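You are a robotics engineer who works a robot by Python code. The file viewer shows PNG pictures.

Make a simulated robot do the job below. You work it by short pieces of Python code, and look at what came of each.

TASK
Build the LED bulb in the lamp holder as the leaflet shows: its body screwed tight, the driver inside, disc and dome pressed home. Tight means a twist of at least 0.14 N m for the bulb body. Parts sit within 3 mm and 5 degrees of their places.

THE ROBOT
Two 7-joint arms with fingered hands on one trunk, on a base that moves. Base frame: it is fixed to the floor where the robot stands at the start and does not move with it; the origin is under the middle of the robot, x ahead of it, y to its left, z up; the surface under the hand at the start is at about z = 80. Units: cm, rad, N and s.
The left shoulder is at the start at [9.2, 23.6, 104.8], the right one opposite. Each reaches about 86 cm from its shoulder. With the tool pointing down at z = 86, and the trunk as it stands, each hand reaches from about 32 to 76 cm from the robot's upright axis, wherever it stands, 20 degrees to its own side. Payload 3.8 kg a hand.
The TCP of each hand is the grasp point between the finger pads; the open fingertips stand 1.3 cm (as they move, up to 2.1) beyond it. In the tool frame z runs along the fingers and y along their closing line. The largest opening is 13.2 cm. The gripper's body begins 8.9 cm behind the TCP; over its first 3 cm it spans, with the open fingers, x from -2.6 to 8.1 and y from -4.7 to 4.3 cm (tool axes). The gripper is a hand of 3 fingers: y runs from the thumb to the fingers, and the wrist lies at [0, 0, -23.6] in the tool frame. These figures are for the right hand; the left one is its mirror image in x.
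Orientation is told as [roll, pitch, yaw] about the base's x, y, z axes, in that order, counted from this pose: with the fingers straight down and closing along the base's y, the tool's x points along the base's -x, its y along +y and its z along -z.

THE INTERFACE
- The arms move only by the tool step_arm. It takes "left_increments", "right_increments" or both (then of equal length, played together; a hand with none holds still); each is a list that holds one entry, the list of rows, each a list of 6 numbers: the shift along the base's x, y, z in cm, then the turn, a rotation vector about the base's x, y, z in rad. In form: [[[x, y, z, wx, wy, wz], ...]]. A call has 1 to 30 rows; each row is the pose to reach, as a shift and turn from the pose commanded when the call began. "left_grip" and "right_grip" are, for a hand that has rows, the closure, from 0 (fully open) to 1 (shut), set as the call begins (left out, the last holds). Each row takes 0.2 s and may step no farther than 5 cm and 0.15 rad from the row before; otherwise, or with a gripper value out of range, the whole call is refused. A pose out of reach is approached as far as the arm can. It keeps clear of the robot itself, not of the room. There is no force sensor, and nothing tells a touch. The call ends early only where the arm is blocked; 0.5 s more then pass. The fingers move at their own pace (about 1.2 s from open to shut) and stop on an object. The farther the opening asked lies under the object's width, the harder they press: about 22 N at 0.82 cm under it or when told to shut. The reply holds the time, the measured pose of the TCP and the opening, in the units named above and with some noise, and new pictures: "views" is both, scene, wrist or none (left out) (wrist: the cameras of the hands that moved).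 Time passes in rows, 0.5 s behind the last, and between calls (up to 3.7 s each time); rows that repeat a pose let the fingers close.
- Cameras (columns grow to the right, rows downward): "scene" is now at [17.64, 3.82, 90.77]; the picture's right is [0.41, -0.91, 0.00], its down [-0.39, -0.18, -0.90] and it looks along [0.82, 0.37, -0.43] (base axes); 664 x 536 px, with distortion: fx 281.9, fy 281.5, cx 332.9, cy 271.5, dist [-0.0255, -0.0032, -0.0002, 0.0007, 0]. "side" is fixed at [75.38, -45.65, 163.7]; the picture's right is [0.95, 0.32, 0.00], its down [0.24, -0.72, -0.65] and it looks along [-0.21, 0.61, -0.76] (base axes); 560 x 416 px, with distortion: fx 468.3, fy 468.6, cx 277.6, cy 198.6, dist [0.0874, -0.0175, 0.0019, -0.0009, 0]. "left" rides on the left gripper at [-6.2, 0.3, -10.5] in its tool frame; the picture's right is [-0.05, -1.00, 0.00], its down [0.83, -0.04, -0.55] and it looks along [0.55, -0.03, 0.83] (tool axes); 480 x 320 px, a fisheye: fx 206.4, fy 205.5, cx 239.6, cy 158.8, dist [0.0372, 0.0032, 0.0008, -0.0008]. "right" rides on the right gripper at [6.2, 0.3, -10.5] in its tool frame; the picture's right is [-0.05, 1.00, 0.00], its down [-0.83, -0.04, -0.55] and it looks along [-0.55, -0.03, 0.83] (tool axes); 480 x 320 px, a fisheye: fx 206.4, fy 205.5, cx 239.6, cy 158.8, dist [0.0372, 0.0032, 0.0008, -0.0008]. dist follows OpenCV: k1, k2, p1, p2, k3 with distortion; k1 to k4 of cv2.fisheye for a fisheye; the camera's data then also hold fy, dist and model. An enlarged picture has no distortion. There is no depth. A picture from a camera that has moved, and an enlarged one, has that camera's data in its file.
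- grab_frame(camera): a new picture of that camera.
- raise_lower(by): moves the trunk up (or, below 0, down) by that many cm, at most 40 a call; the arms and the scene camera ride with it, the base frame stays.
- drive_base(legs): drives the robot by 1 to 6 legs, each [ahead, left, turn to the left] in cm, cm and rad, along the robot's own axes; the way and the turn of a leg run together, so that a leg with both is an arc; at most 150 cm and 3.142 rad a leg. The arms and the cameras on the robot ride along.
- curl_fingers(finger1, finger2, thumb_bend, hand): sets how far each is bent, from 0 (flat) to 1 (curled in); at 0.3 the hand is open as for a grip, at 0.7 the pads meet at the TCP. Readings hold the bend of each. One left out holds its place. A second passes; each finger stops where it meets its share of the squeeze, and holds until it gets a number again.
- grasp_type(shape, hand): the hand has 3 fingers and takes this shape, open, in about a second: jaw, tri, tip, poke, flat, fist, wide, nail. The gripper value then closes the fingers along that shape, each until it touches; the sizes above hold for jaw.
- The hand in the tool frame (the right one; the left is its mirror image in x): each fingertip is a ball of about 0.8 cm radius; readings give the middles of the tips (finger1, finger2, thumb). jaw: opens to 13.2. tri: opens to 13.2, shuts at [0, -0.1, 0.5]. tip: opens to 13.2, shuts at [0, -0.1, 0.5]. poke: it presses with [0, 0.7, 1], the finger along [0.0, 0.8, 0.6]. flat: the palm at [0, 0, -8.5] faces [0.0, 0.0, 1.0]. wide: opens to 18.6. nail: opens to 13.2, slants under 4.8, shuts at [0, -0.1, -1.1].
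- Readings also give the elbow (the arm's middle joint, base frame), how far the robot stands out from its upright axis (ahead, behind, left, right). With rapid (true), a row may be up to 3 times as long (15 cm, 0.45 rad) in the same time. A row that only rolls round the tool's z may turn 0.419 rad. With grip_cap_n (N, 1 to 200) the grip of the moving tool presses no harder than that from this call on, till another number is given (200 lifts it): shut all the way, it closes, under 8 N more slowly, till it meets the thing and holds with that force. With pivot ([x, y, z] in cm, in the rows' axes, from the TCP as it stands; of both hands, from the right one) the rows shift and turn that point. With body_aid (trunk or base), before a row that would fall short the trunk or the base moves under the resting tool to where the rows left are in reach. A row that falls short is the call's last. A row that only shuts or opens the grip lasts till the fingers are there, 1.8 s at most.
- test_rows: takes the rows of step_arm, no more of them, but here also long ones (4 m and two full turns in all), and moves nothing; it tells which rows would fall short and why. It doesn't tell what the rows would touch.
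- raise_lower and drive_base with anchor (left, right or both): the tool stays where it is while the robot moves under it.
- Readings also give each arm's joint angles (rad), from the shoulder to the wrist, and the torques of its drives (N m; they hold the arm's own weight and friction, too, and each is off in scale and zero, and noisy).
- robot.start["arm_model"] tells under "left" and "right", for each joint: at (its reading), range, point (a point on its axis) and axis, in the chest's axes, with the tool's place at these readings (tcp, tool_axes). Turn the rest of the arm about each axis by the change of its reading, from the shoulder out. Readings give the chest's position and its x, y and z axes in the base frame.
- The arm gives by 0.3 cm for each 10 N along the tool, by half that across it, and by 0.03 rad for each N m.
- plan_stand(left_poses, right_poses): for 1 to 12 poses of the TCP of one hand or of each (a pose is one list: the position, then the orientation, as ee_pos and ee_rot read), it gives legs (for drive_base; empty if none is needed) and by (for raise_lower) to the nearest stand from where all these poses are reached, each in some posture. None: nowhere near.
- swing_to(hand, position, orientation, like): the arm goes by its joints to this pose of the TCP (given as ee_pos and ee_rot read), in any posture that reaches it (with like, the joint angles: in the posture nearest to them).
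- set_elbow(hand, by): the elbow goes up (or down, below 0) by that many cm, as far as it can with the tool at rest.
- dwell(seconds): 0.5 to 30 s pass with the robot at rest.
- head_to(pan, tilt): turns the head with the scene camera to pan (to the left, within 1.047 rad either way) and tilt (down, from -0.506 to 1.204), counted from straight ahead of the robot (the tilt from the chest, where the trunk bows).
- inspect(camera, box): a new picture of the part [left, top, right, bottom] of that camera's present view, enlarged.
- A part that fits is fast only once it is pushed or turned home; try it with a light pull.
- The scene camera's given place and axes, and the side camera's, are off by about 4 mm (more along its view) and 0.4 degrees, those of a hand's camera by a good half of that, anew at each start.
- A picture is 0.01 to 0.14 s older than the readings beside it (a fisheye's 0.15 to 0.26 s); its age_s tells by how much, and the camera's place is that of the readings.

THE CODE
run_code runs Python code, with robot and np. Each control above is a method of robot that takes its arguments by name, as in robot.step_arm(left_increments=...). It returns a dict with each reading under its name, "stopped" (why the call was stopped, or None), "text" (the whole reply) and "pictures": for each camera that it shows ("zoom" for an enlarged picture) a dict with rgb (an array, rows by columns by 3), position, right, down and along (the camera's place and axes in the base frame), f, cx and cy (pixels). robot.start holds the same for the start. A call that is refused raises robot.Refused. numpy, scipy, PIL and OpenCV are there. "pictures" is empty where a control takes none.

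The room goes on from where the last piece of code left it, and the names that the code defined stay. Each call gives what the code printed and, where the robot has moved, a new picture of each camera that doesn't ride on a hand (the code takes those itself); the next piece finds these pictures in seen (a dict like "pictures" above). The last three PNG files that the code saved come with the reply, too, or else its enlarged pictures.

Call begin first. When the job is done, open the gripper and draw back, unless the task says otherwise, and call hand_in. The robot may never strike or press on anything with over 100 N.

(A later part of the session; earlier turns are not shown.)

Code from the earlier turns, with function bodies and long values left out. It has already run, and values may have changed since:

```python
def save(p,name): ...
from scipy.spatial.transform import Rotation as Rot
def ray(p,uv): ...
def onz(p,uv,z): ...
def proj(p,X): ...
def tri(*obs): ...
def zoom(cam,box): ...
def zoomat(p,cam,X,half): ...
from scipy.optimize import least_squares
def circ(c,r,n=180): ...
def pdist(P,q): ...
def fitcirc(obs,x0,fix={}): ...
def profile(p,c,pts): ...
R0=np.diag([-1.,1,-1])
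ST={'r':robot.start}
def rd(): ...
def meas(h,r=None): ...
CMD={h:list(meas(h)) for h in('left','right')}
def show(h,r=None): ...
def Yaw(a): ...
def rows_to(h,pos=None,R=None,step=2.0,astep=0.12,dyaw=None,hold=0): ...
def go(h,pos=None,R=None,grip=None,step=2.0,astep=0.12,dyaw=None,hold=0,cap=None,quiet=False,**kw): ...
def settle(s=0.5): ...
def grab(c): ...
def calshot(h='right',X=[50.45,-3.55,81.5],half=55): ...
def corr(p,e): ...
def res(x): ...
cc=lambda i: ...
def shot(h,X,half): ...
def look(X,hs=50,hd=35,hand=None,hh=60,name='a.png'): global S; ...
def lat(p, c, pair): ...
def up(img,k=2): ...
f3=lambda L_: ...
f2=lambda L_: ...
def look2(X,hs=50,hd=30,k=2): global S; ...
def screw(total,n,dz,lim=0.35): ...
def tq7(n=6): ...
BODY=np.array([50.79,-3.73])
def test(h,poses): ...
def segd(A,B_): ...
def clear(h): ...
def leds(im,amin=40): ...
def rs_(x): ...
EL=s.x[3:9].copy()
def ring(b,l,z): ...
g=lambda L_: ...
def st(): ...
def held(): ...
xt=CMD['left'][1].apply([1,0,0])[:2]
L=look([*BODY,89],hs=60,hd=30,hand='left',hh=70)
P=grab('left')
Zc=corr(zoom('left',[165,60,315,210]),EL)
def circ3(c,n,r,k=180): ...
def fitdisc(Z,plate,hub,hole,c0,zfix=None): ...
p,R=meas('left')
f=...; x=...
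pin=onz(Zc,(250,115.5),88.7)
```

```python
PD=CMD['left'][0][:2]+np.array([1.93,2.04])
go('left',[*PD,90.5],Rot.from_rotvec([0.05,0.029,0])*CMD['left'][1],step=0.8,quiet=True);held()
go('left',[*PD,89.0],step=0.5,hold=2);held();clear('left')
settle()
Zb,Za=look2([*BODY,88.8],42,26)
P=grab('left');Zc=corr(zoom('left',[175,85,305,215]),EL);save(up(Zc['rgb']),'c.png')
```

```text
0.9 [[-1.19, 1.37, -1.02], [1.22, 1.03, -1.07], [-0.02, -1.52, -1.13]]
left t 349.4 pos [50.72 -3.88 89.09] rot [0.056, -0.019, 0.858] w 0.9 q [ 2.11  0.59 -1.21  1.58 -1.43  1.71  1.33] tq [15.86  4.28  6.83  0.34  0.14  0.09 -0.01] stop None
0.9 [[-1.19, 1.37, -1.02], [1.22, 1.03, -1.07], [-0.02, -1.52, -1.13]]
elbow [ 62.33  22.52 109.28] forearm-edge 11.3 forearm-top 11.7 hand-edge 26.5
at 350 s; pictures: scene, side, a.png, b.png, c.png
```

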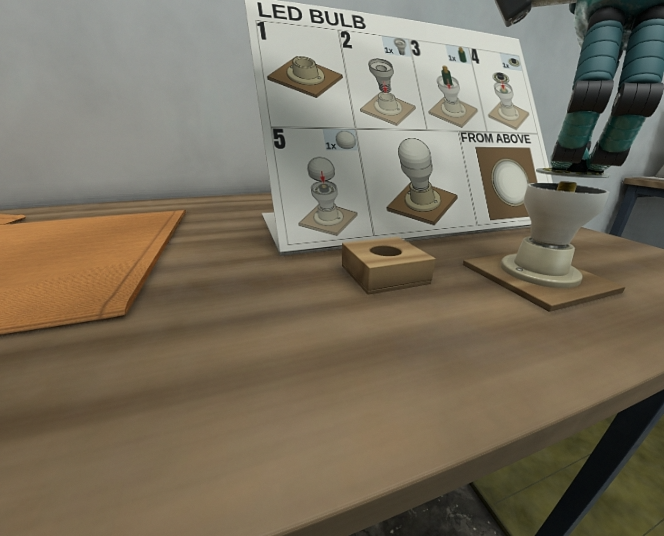

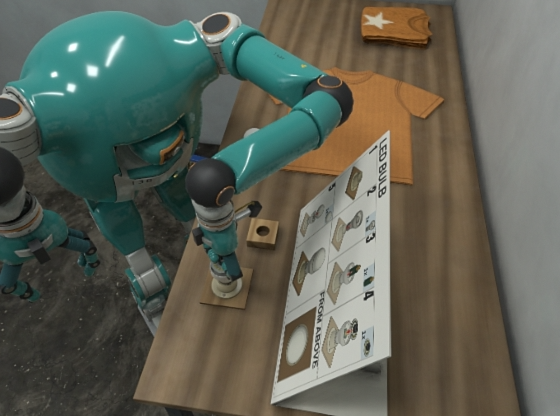

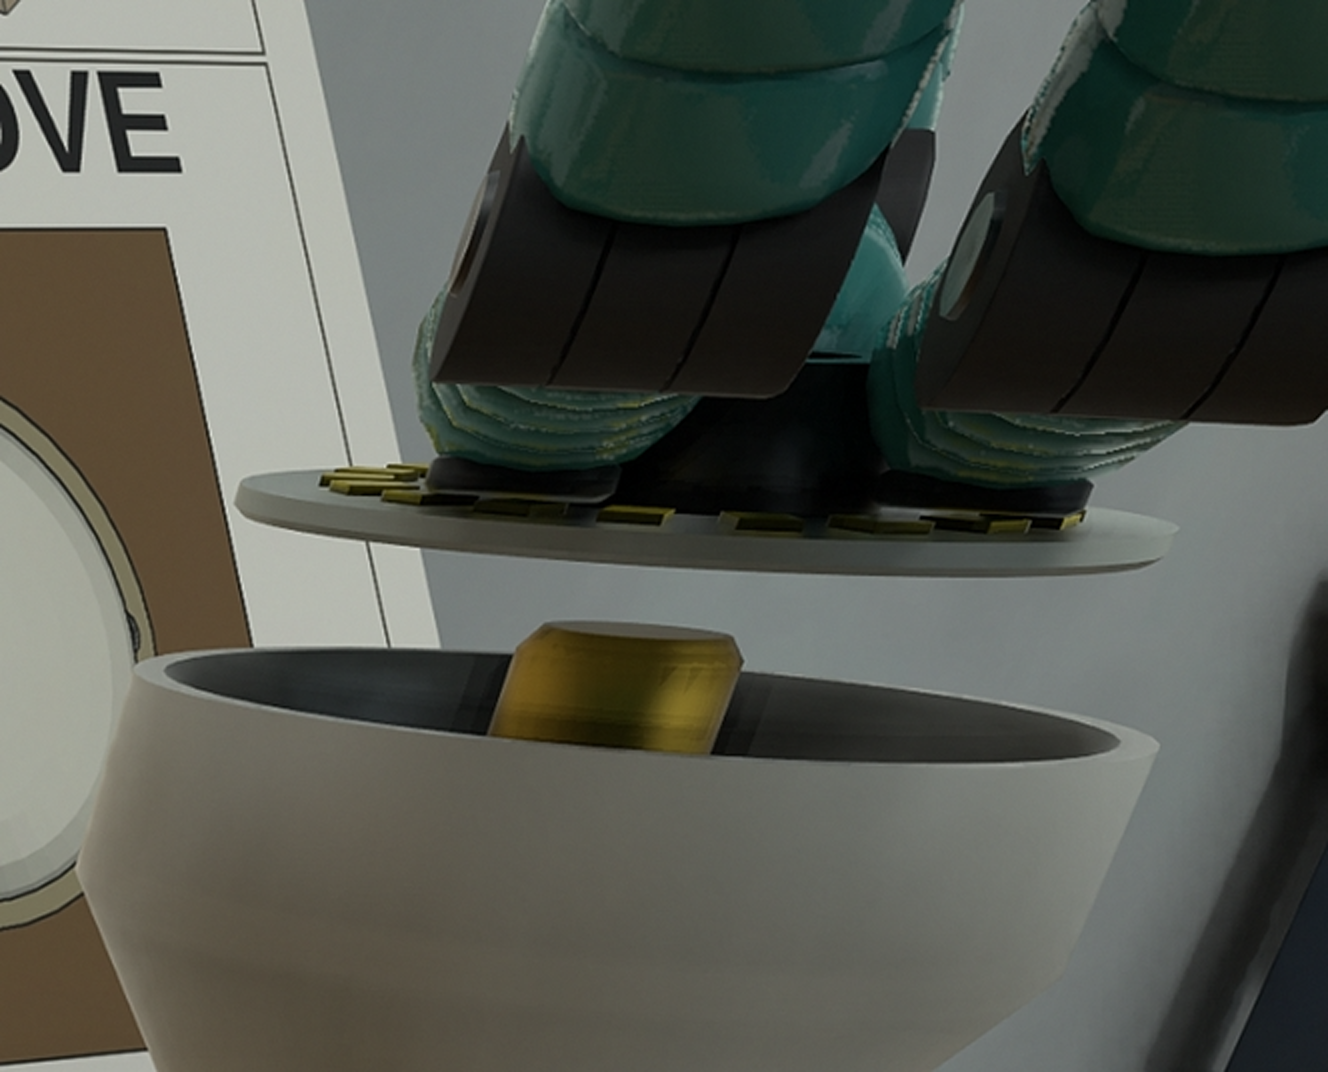

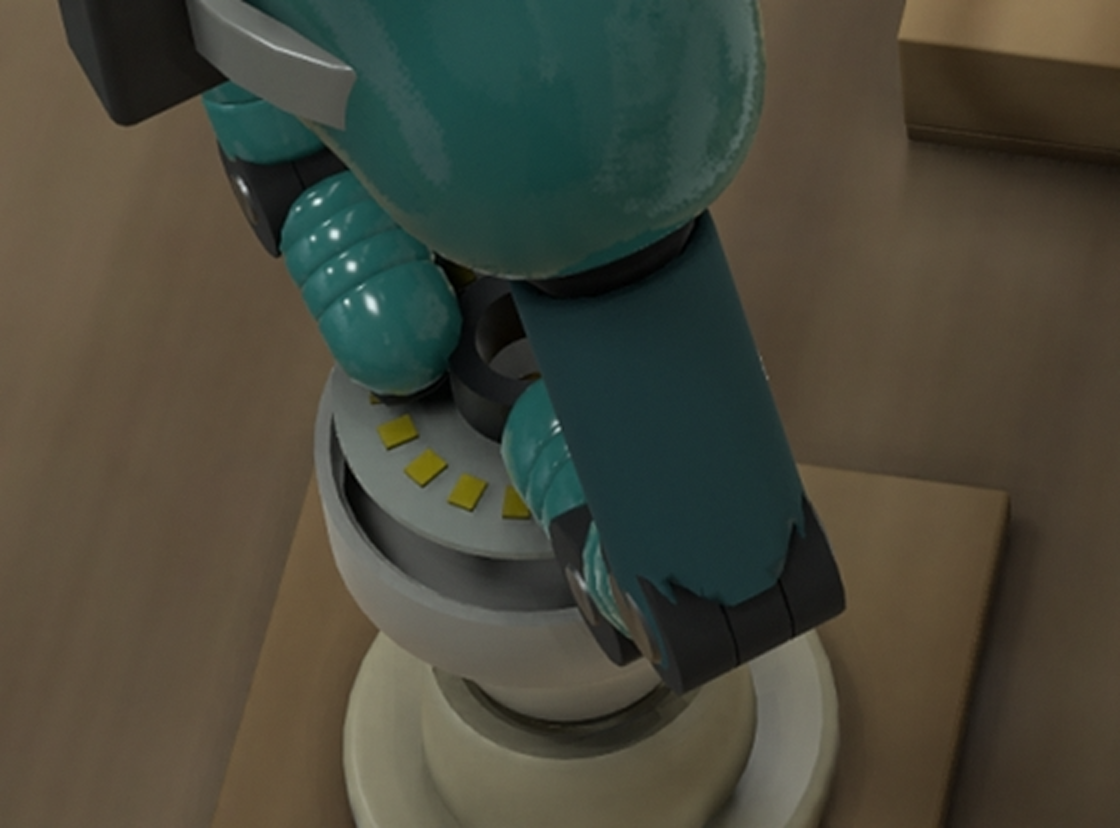

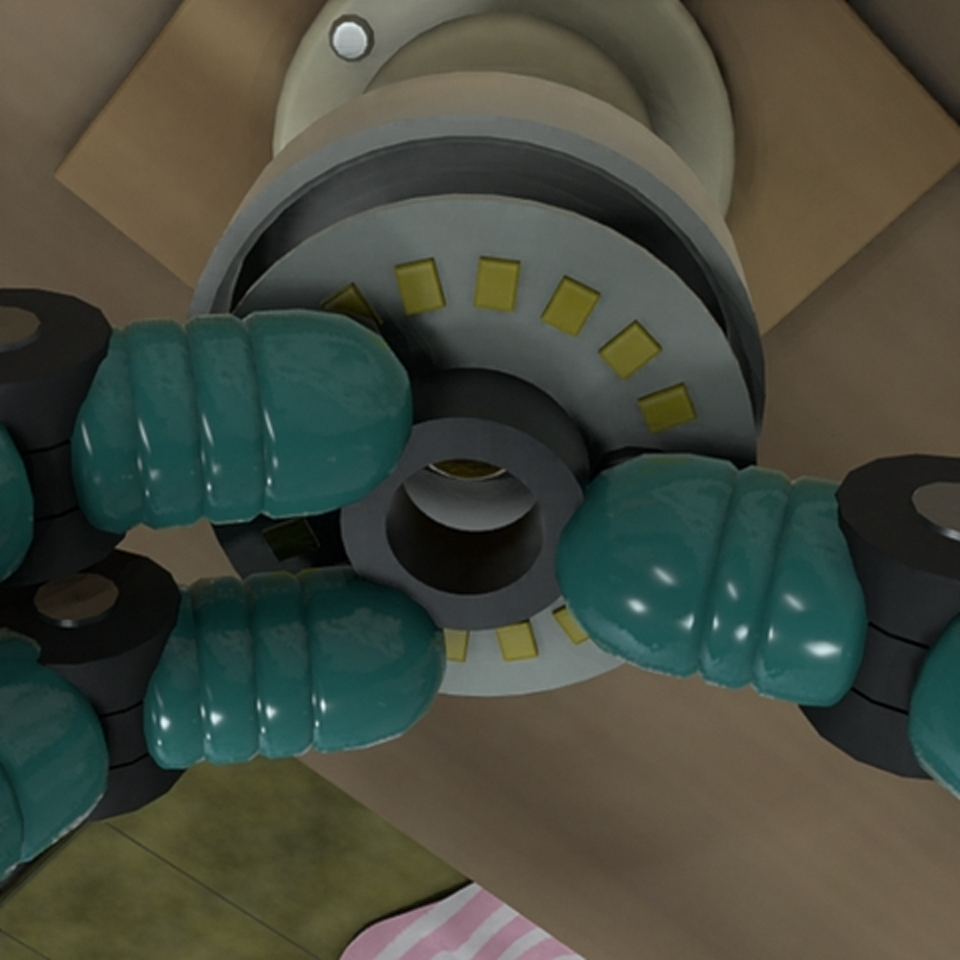

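```python
for n,q in (('rim',[(134,670),(1160,744)]),('pin',[(540,625),(735,637)]),('disc top',[(240,482),(1179,527)]),('disc bot',[(234,508),(1165,557)])):
    print(n,lat(Zb,BODY,f2(q)))
print(Zb['position'])
p,R=meas('left')
x,f=fitdisc(Zc,f2([(475,194),(756,440),(490,697),(300,248),(680,285),(213,527),(610,668)]),f2([(341,520),(467,418),(467,630)]),f2([(387,526),(542,526),(465,459),(465,595)]),p+[0,0,0.2])
print(x,f,'tilt deg',np.degrees(x[3:5]))
print('rim',fitcirc([(Zc,f2([(195,312),(478,115),(764,400),(300,170),(660,178),(735,270)]))],[*BODY,88.2,2.68],fix={3:2.68}))
print('rim',fitcirc([(Zc,f2([(195,312),(478,115),(764,400),(300,170),(660,178),(735,270)]))],[*BODY,88.2,2.68],fix={3:2.68,2:x[2]-1.25}))
```

```text
rim [-0.12 87.79  2.72]
pin [-0.12 88.27  0.51]
disc top [-0.12 89.07  2.41]
disc bot [-0.12 88.9   2.4 ]
[30.82 18.04 91.15]
[50.82 -3.84 89.23 -0.01  0.01  0.98  0.62] [ 2.12 -0.22  0.54 -0.7  -0.75 -0.58 -0.88  0.05 -0.35  0.35 -0.44 -0.27  0.02  0.86] tilt deg [-0.29  0.79]
rim (array([50.73, -3.86, 87.79,  2.68]), array([ 0.01,  0.01, -0.  , -0.02,  0.01, -0.01]))
rim (array([50.75, -3.83, 87.98,  2.68]), array([-0.02,  0.02, -0.03, -0.03,  0.02, -0.02]))
at 350 s; pictures: none, as the robot has not moved
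```

```python
PD=PD+np.array([-0.04,0.03])
for z in (88.45,88.15,87.9,87.65):
    r=go('left',[*PD,z],step=0.2,hold=0);st()
Zb,Za=look2([*BODY,88.3],42,26)
P=grab('left');Zc=corr(zoom('left',[175,85,305,215]),EL);save(up(Zc['rgb']),'c.png')
```

```text
left t 350.8 pos [50.77 -4.03 88.33] rot [0.055, -0.018, 0.859] w 0.9 q [ 2.1   0.59 -1.22  1.59 -1.44  1.7   1.33] tq [15.42  3.57  6.68  0.45  0.05  0.07  0.01] stop None
0.9 [[-1.19, 1.37, -1.02], [1.22, 1.03, -1.07], [-0.02, -1.52, -1.13]]
left t 351.5 pos [50.63 -3.96 88.04] rot [0.055, -0.018, 0.859] w 0.96 q [ 2.09  0.59 -1.22  1.59 -1.45  1.7   1.33] tq [15.18  3.42  6.42  0.47 -0.04  0.01  0.02] stop None
0.96 [[-1.22, 1.32, -1.05], [1.22, 1.03, -1.07], [-0.02, -1.52, -1.13]]
left t 352.0 pos [50.67 -4.03 87.93] rot [0.055, -0.018, 0.859] w 0.96 q [ 2.09  0.59 -1.22  1.59 -1.45  1.7   1.33] tq [15.24  3.53  6.49  0.45  0.03  0.03  0.01] stop None
0.96 [[-1.22, 1.32, -1.05], [1.22, 1.03, -1.07], [-0.02, -1.52, -1.13]]
left t 352.5 pos [50.72 -3.99 87.93] rot [0.053, -0.016, 0.86] w 0.98 q [ 2.09  0.59 -1.22  1.59 -1.45  1.69  1.33] tq [13.42  3.48  5.63  0.47  0.05 -0.16  0.01] stop None
0.98 [[-1.17, 1.35, -1.06], [1.22, 1.03, -1.07], [-0.02, -1.52, -1.13]]
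at 353 s; pictures: scene, side, a.png, b.png, c.png
```

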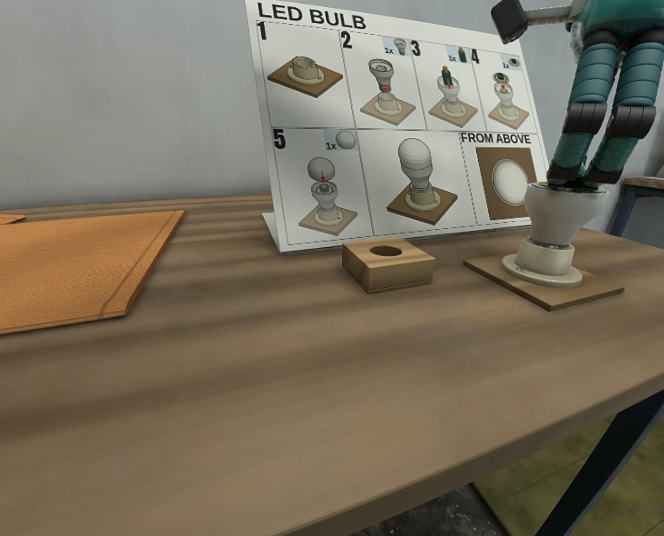

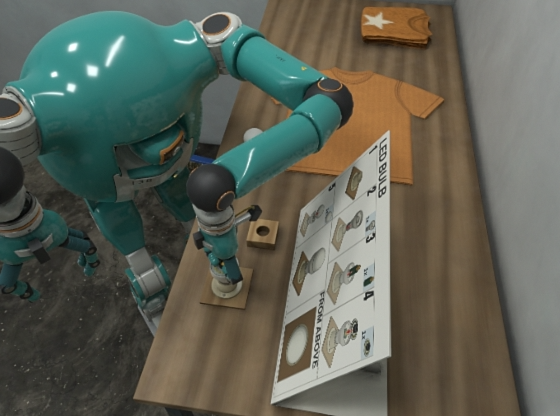

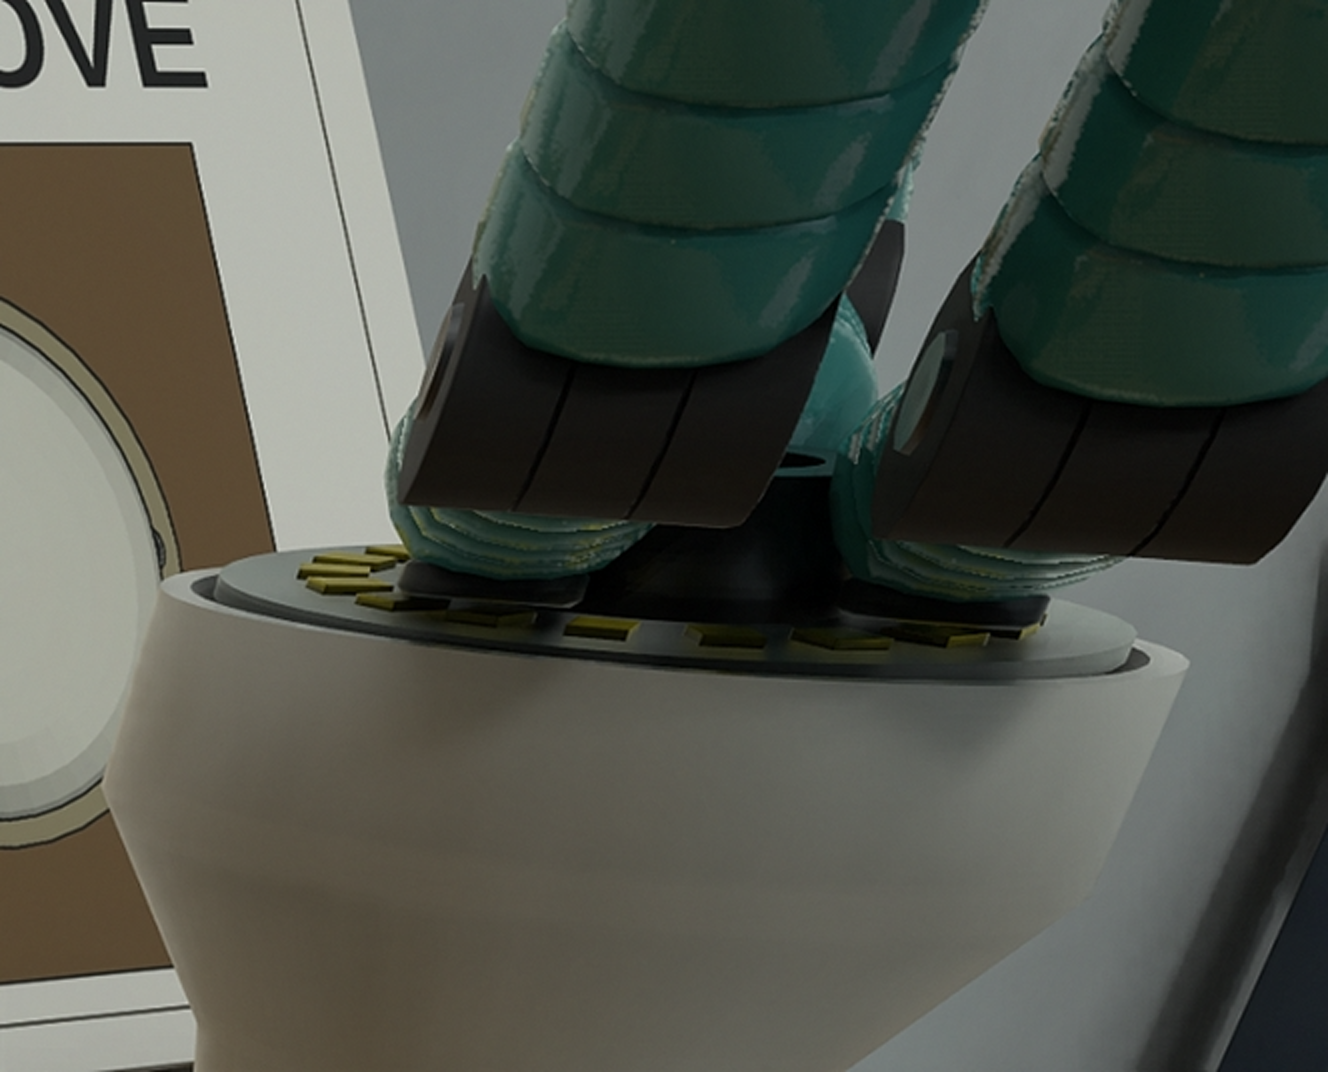

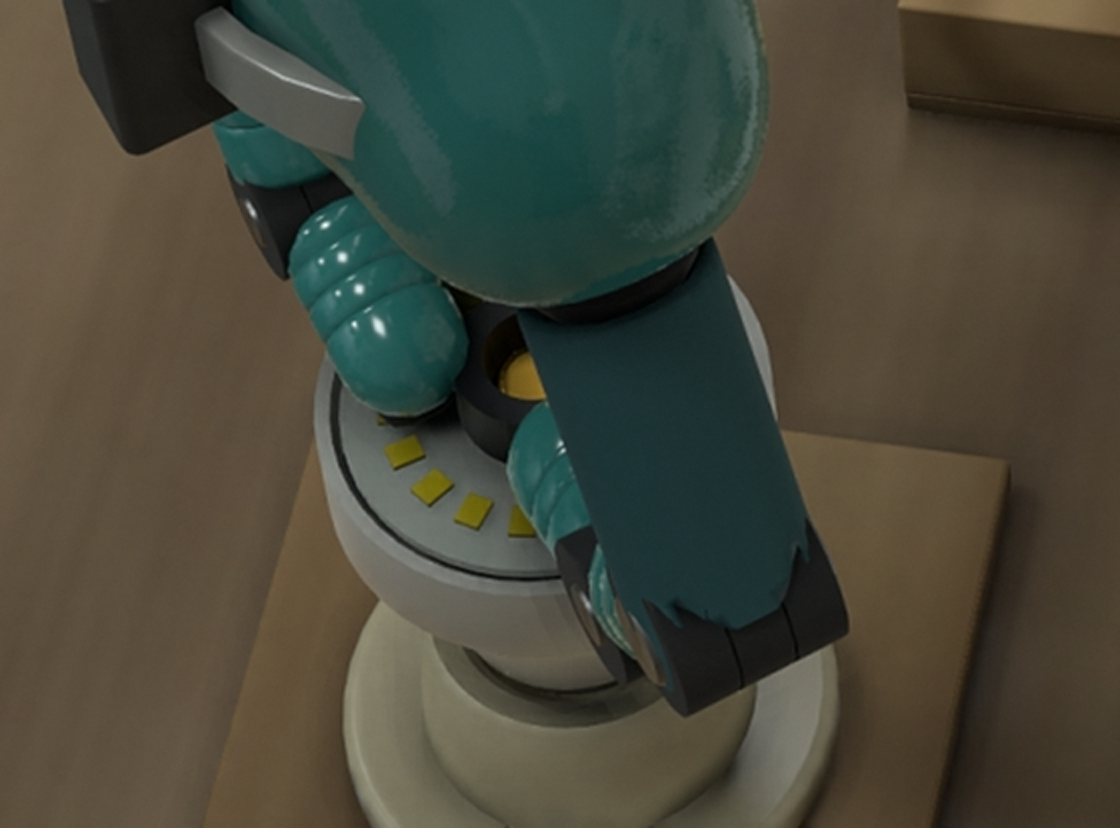

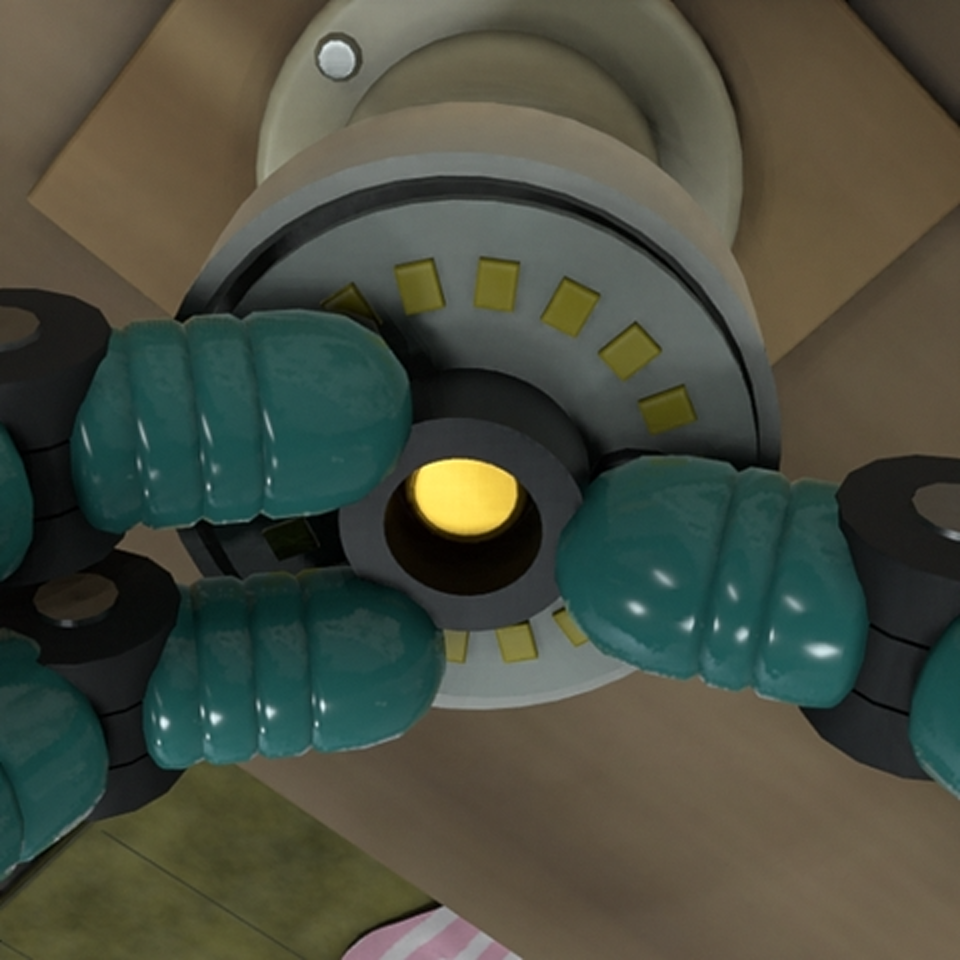

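```python
go('left',[PD[0]-0.03,PD[1]+0.03,87.85],hold=1)
r=go('left',grip=0.84,hold=5);st()
go('left',[*PD,90.5],step=0.7,quiet=True)
go('left',[*BODY,92],Yaw(0.86),grip=0.65,hold=3);clear('left')
settle()
Zb,Za=look2([*BODY,88],42,26)
P=grab('left');Zc=corr(zoomat(P,'left',[*BODY,88],45),EL);save(up(Zc['rgb']),'c.png')
```

```text
left t 353.0 pos [50.72 -3.98 87.95] rot [0.054, -0.019, 0.859] w 0.97 q [ 2.09  0.59 -1.22  1.59 -1.45  1.69  1.33] tq [15.08  3.16  6.36 -0.04  0.16  0.1  -0.07] stop None
left t 355.2 pos [50.71 -3.99 87.93] rot [0.058, -0.017, 0.858] w 2.08 q [ 2.09  0.59 -1.22  1.59 -1.45  1.7   1.33] tq [15.53  4.09  6.7   0.22  0.13  0.11 -0.03] stop None
2.08 [[-1.22, 1.92, -1.02], [1.24, 1.76, -1.14], [-0.04, -1.91, -1.25]]
left t 357.3 pos [50.89 -3.73 91.98] rot [0.003, 0.0, 0.86] w 4.84 q [ 2.15  0.62 -1.18  1.63 -1.43  1.72  1.36] tq [14.81  3.37  6.58 -0.36  0.12  0.12 -0.04] stop None
elbow [ 62.27  23.27 110.89] forearm-edge 12.2 forearm-top 12.3 hand-edge 27.1
at 358 s; pictures: scene, side, a.png, b.png, c.png
```

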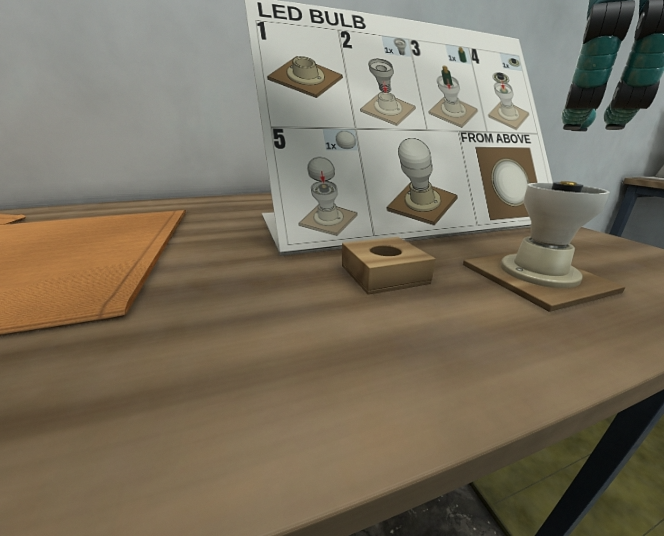

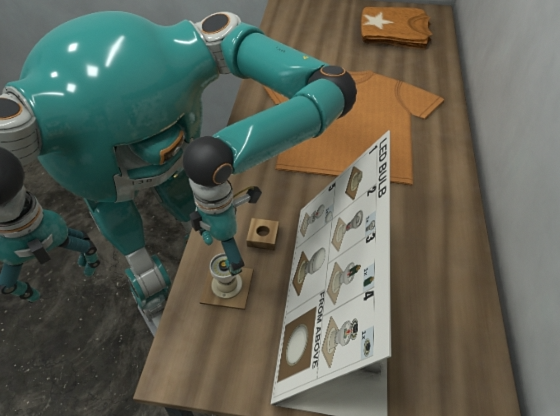

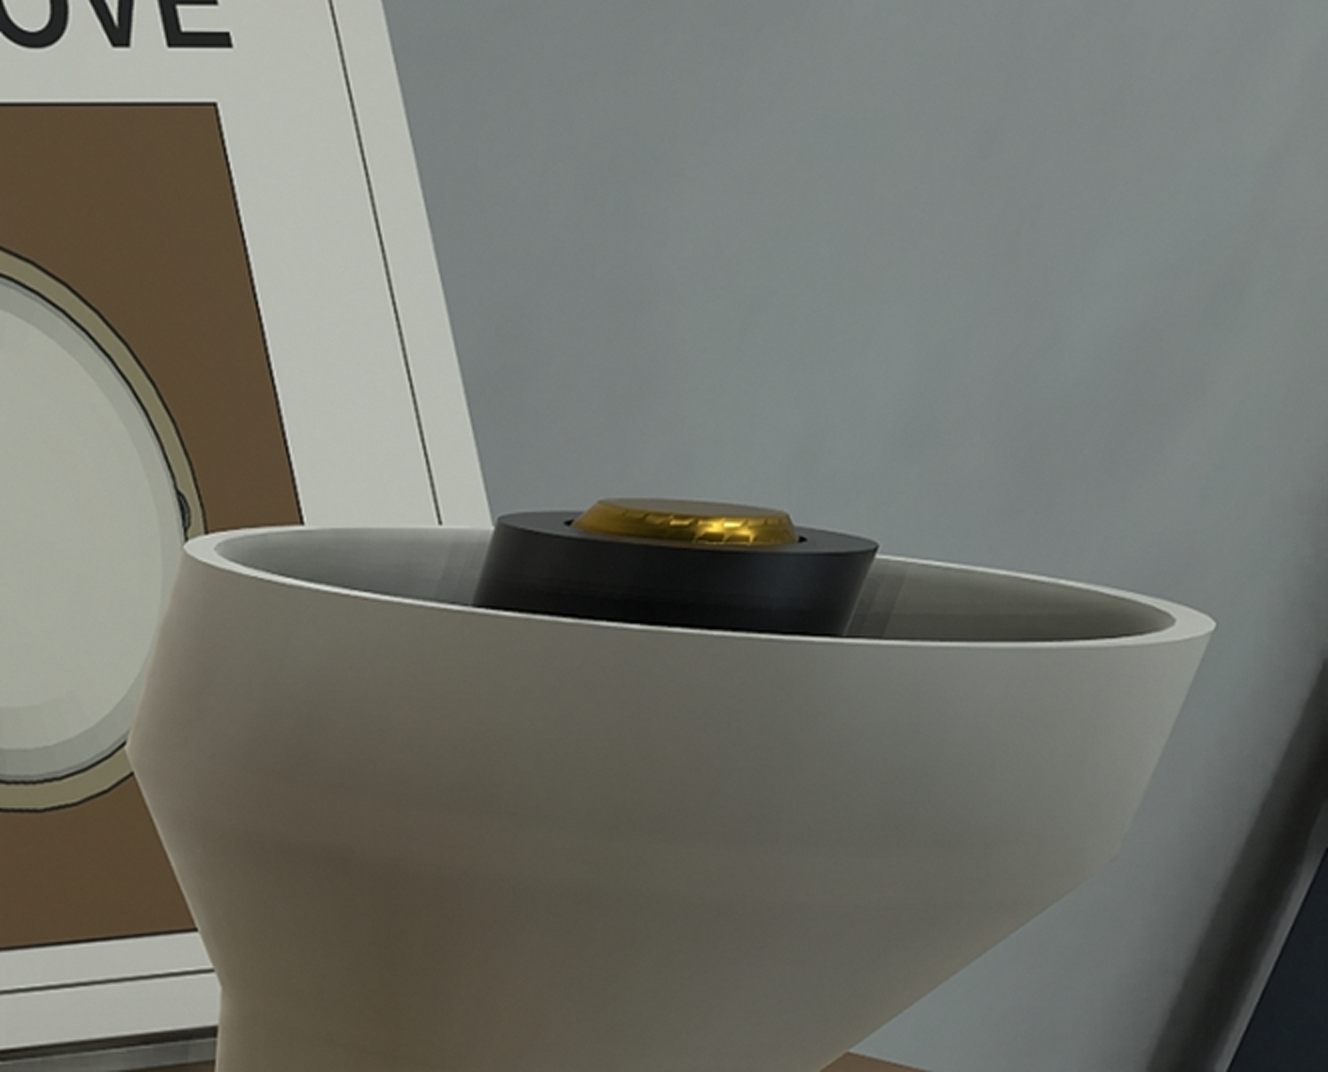

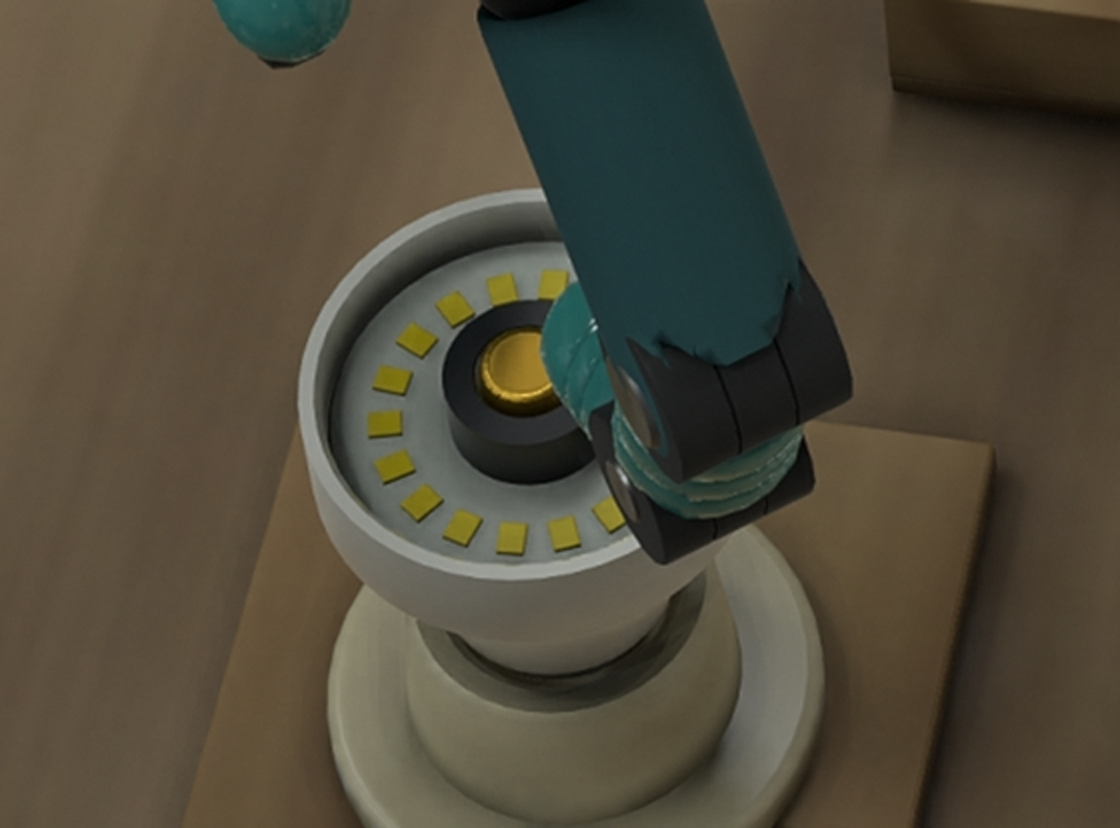

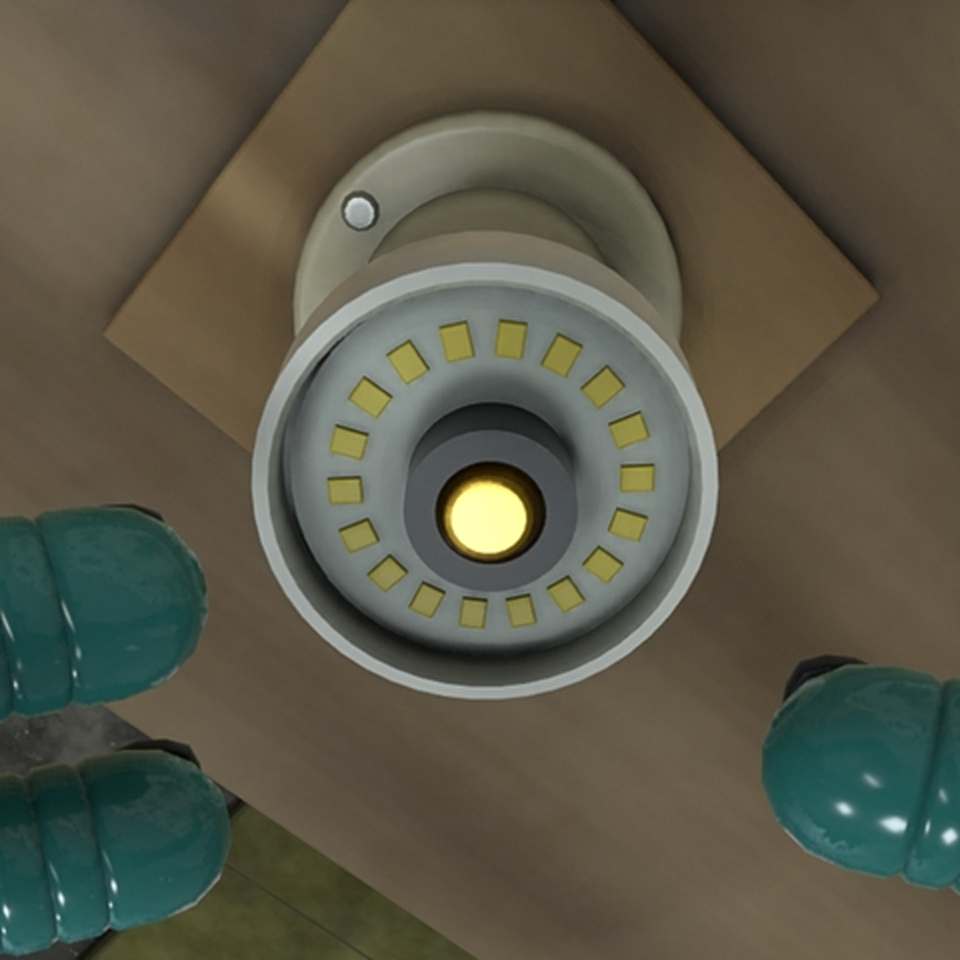

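```python
for n,q in (('rim',[(185,548),(1216,624)]),('hub',[(497,520),(879,547)]),('pin',[(598,503),(788,514)])):
    print(n,lat(Zb,BODY,f2(q)))
l=leds(Zc['rgb']);l=l[np.linalg.norm(l-[245,258],axis=1)>30];print(len(l),ring(Zc,l,87.45))
go('left',[*BODY,93],Yaw(-0.71),astep=0.25,quiet=True)
ST['r']=robot.grasp_type(shape='jaw',hand='left')
r=go('left',grip=0.98,cap=22,hold=7);st()
ft=np.array(r['left_fingertips']);yf=ft[:2,1].mean();yth=-ft[2,1];y0=(1.44+yf**2-yth**2)/(2*(yf+yth));print(y0,y0+yth)
yt=CMD['left'][1].apply([0,1,0])[:2];BL=np.array([50.8,-3.72]);PP=BL-y0*yt
go('left',[*PP,89.8],step=0.7,hold=1);clear('left')
Zb,Za=look2([*BODY,88.5],42,26)
P=grab('left');Zc=corr(zoomat(P,'left',[*BODY,88.3],55),EL);save(up(Zc['rgb']),'c.png')
```

```text
rim [-0.13 87.79  2.72]
hub [-0.13 88.11  1.  ]
pin [-0.13 88.27  0.5 ]
18 [50.87 -3.72  1.73]
left t 366.9 pos [50.7  -3.73 93.09] rot [-0.003, 0.003, -0.708] w 0.13 q [ 2.15  0.62 -1.17  1.62 -1.41  1.73 -0.21] tq [15.19  3.94  6.39 -0.09  0.06  0.07 -0.02] stop None
0.13 [[-1.23, 0.94, 0.45], [1.1, 0.89, 0.48], [0.04, -1.02, 0.52]]
0.31959302325581396 1.339593023255814
left t 368.3 pos [50.51 -4.03 89.75] rot [-0.003, 0.003, -0.708] w 0.13 q [ 2.11  0.61 -1.2   1.64 -1.46  1.69 -0.2 ] tq [14.9   3.46  6.64 -0.03  0.    0.    0.01] stop None
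elbow [ 62.39  23.33 109.88] forearm-edge 11.6 forearm-top 11.9 hand-edge 26.9
at 368 s; pictures: scene, side, a.png, b.png, c.png
```

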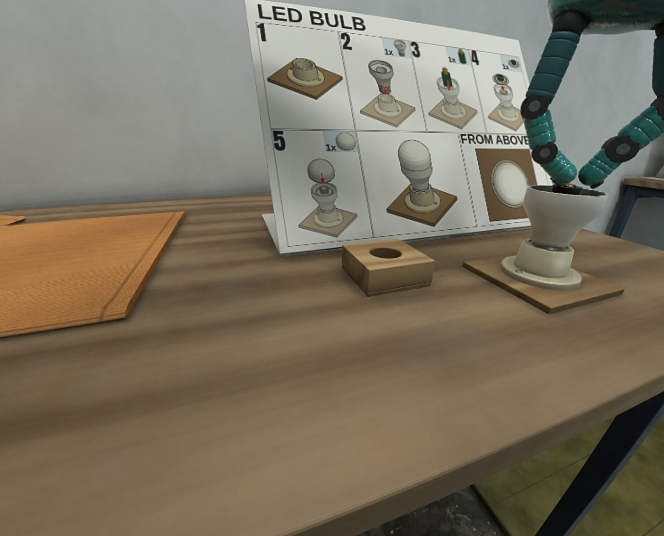

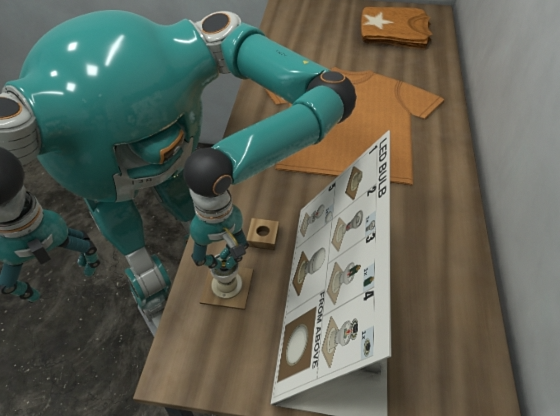

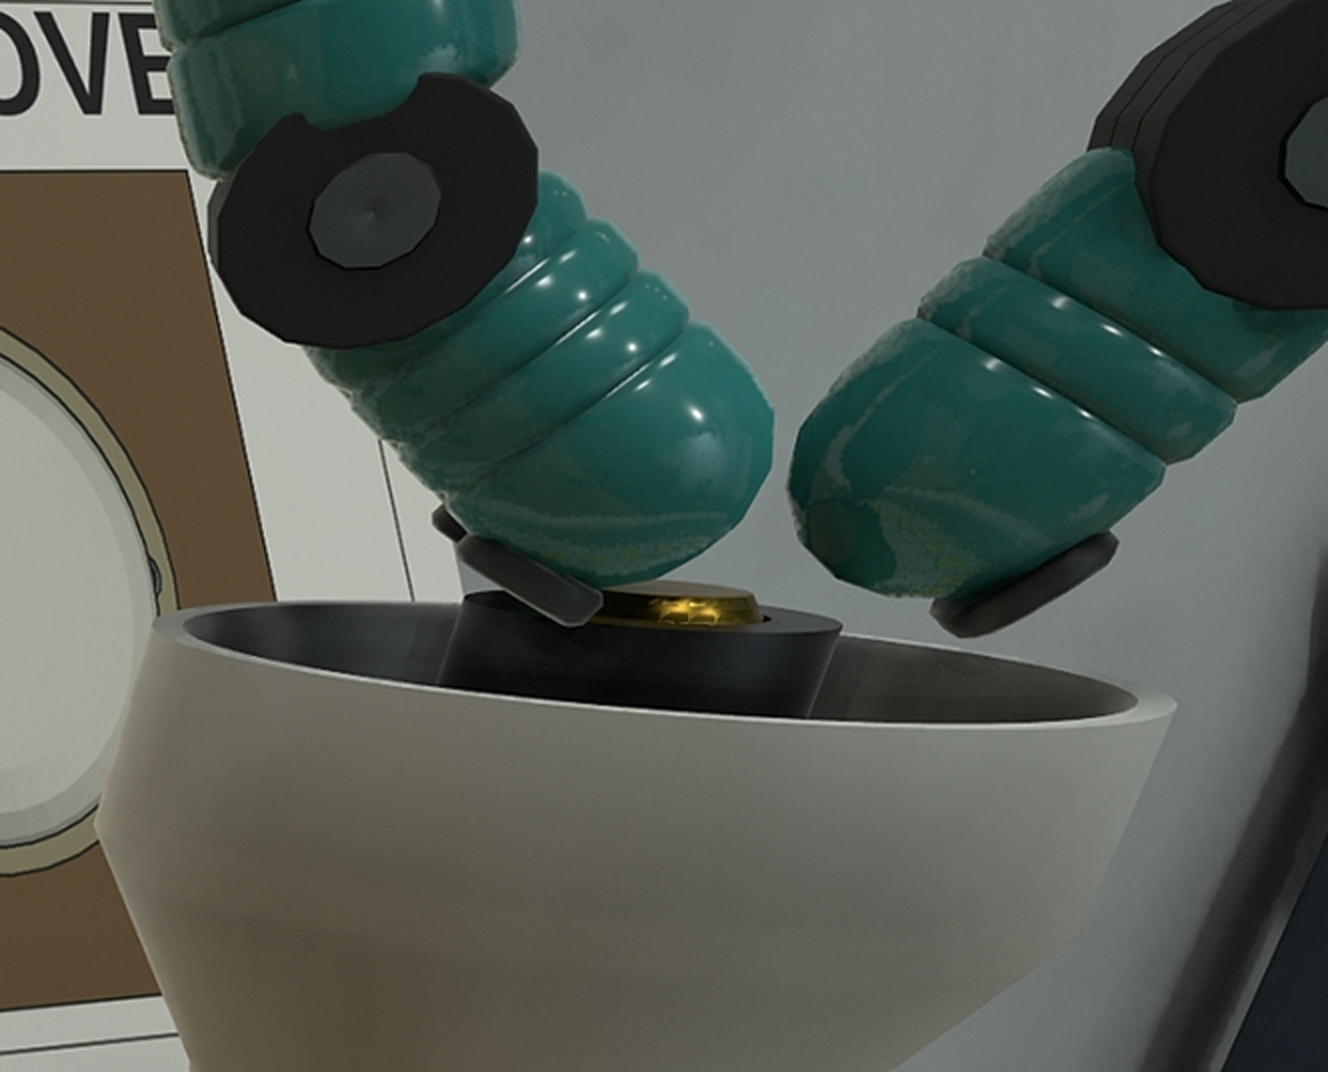

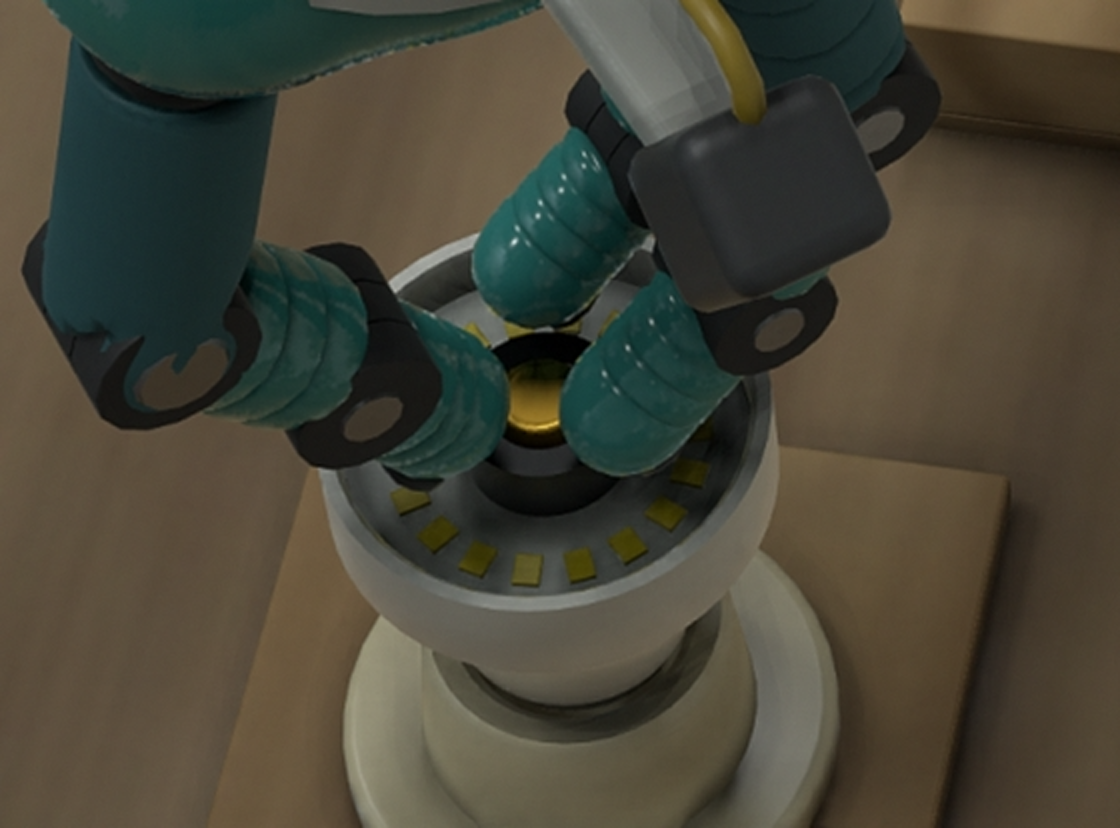

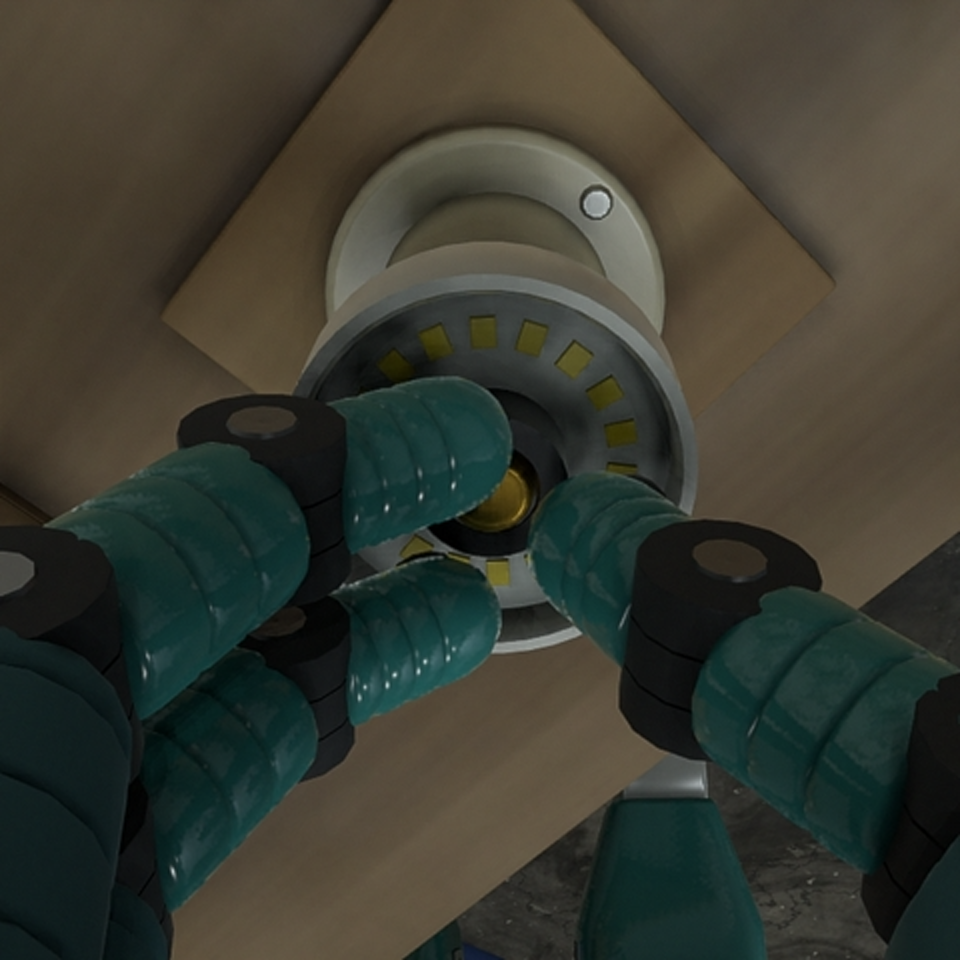

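```python
def jac(h,r):
    m=robot.start['arm_model'][h];q=np.array(r[h+'_joint angles'])-m['at'];Rm=np.eye(3);t=np.zeros(3);P=[];A=[]
    for i in range(7):
        p=Rm@np.array(m['point'][i])+t;a=Rm@np.array(m['axis'][i]);P.append(p);A.append(a)
        Ri=Rot.from_rotvec(a*q[i]).as_matrix();Rm=Ri@Rm;t=Ri@(t-p)+p
    tcp=Rm@np.array(m['tcp'])+t;C=np.array(r['chest axes']).T
    return np.array([C@np.cross(a,tcp-p)/100 for p,a in zip(P,A)])
def tq(h,n=3): return np.mean([settle()[h+'_joint torques'] for i in range(n)],0)
def force(h,t0,t1):
    J=jac(h,rd());w=1/np.array([.5,.5,.3,.3,.1,.1,.05]);return -np.linalg.lstsq(J*w[:,None],(t1-t0)*w,rcond=None)[0]
PP=PP+0.1*yt
go('left',[*PP,89.8],quiet=True);t0=tq('left',5);ims=[]
for z in (89.5,89.3,89.1,88.9,88.7):
    go('left',[*PP,z],step=0.2,quiet=True);t1=tq('left');F=force('left',t0,t1)
    print(z,rd()['left_ee_pos'],'F',F,rd()['left_gripper_width'],rd()['left_fingertips'])
    S=grab('scene');ims.append(zoomat(S,'scene',[*BODY,88.5],25)['rgb'])
    if F[2]>20: break
while len(ims)<6: ims.append(ims[-1]*0)
save(np.vstack([np.hstack(ims[:3]),np.hstack(ims[3:6])]),'a.png')
```

```text
89.5 [50.48, -3.92, 89.82] F [-0.3   1.67  5.64] 0.19 [[-1.23, 0.94, 0.45], [1.1, 0.89, 0.48], [0.04, -1.02, 0.52]]
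89.3 [50.53, -3.88, 89.74] F [-1.33  2.91  8.53] 0.17 [[-1.23, 0.94, 0.45], [1.1, 0.89, 0.48], [0.04, -1.02, 0.52]]
89.1 [50.55, -3.86, 89.75] F [-0.61  2.9  13.85] 0.07 [[-1.23, 0.94, 0.45], [1.1, 0.89, 0.48], [0.04, -1.02, 0.52]]
88.9 [50.52, -3.95, 89.73] F [-0.79  2.79 16.98] 0.15 [[-1.23, 0.94, 0.45], [1.1, 0.89, 0.48], [0.04, -1.02, 0.52]]
88.7 [50.52, -3.95, 89.73] F [-0.78  2.95 19.57] 0.15 [[-1.23, 0.94, 0.45], [1.1, 0.89, 0.48], [0.04, -1.02, 0.52]]
at 382 s; pictures: scene, side, a.png
```

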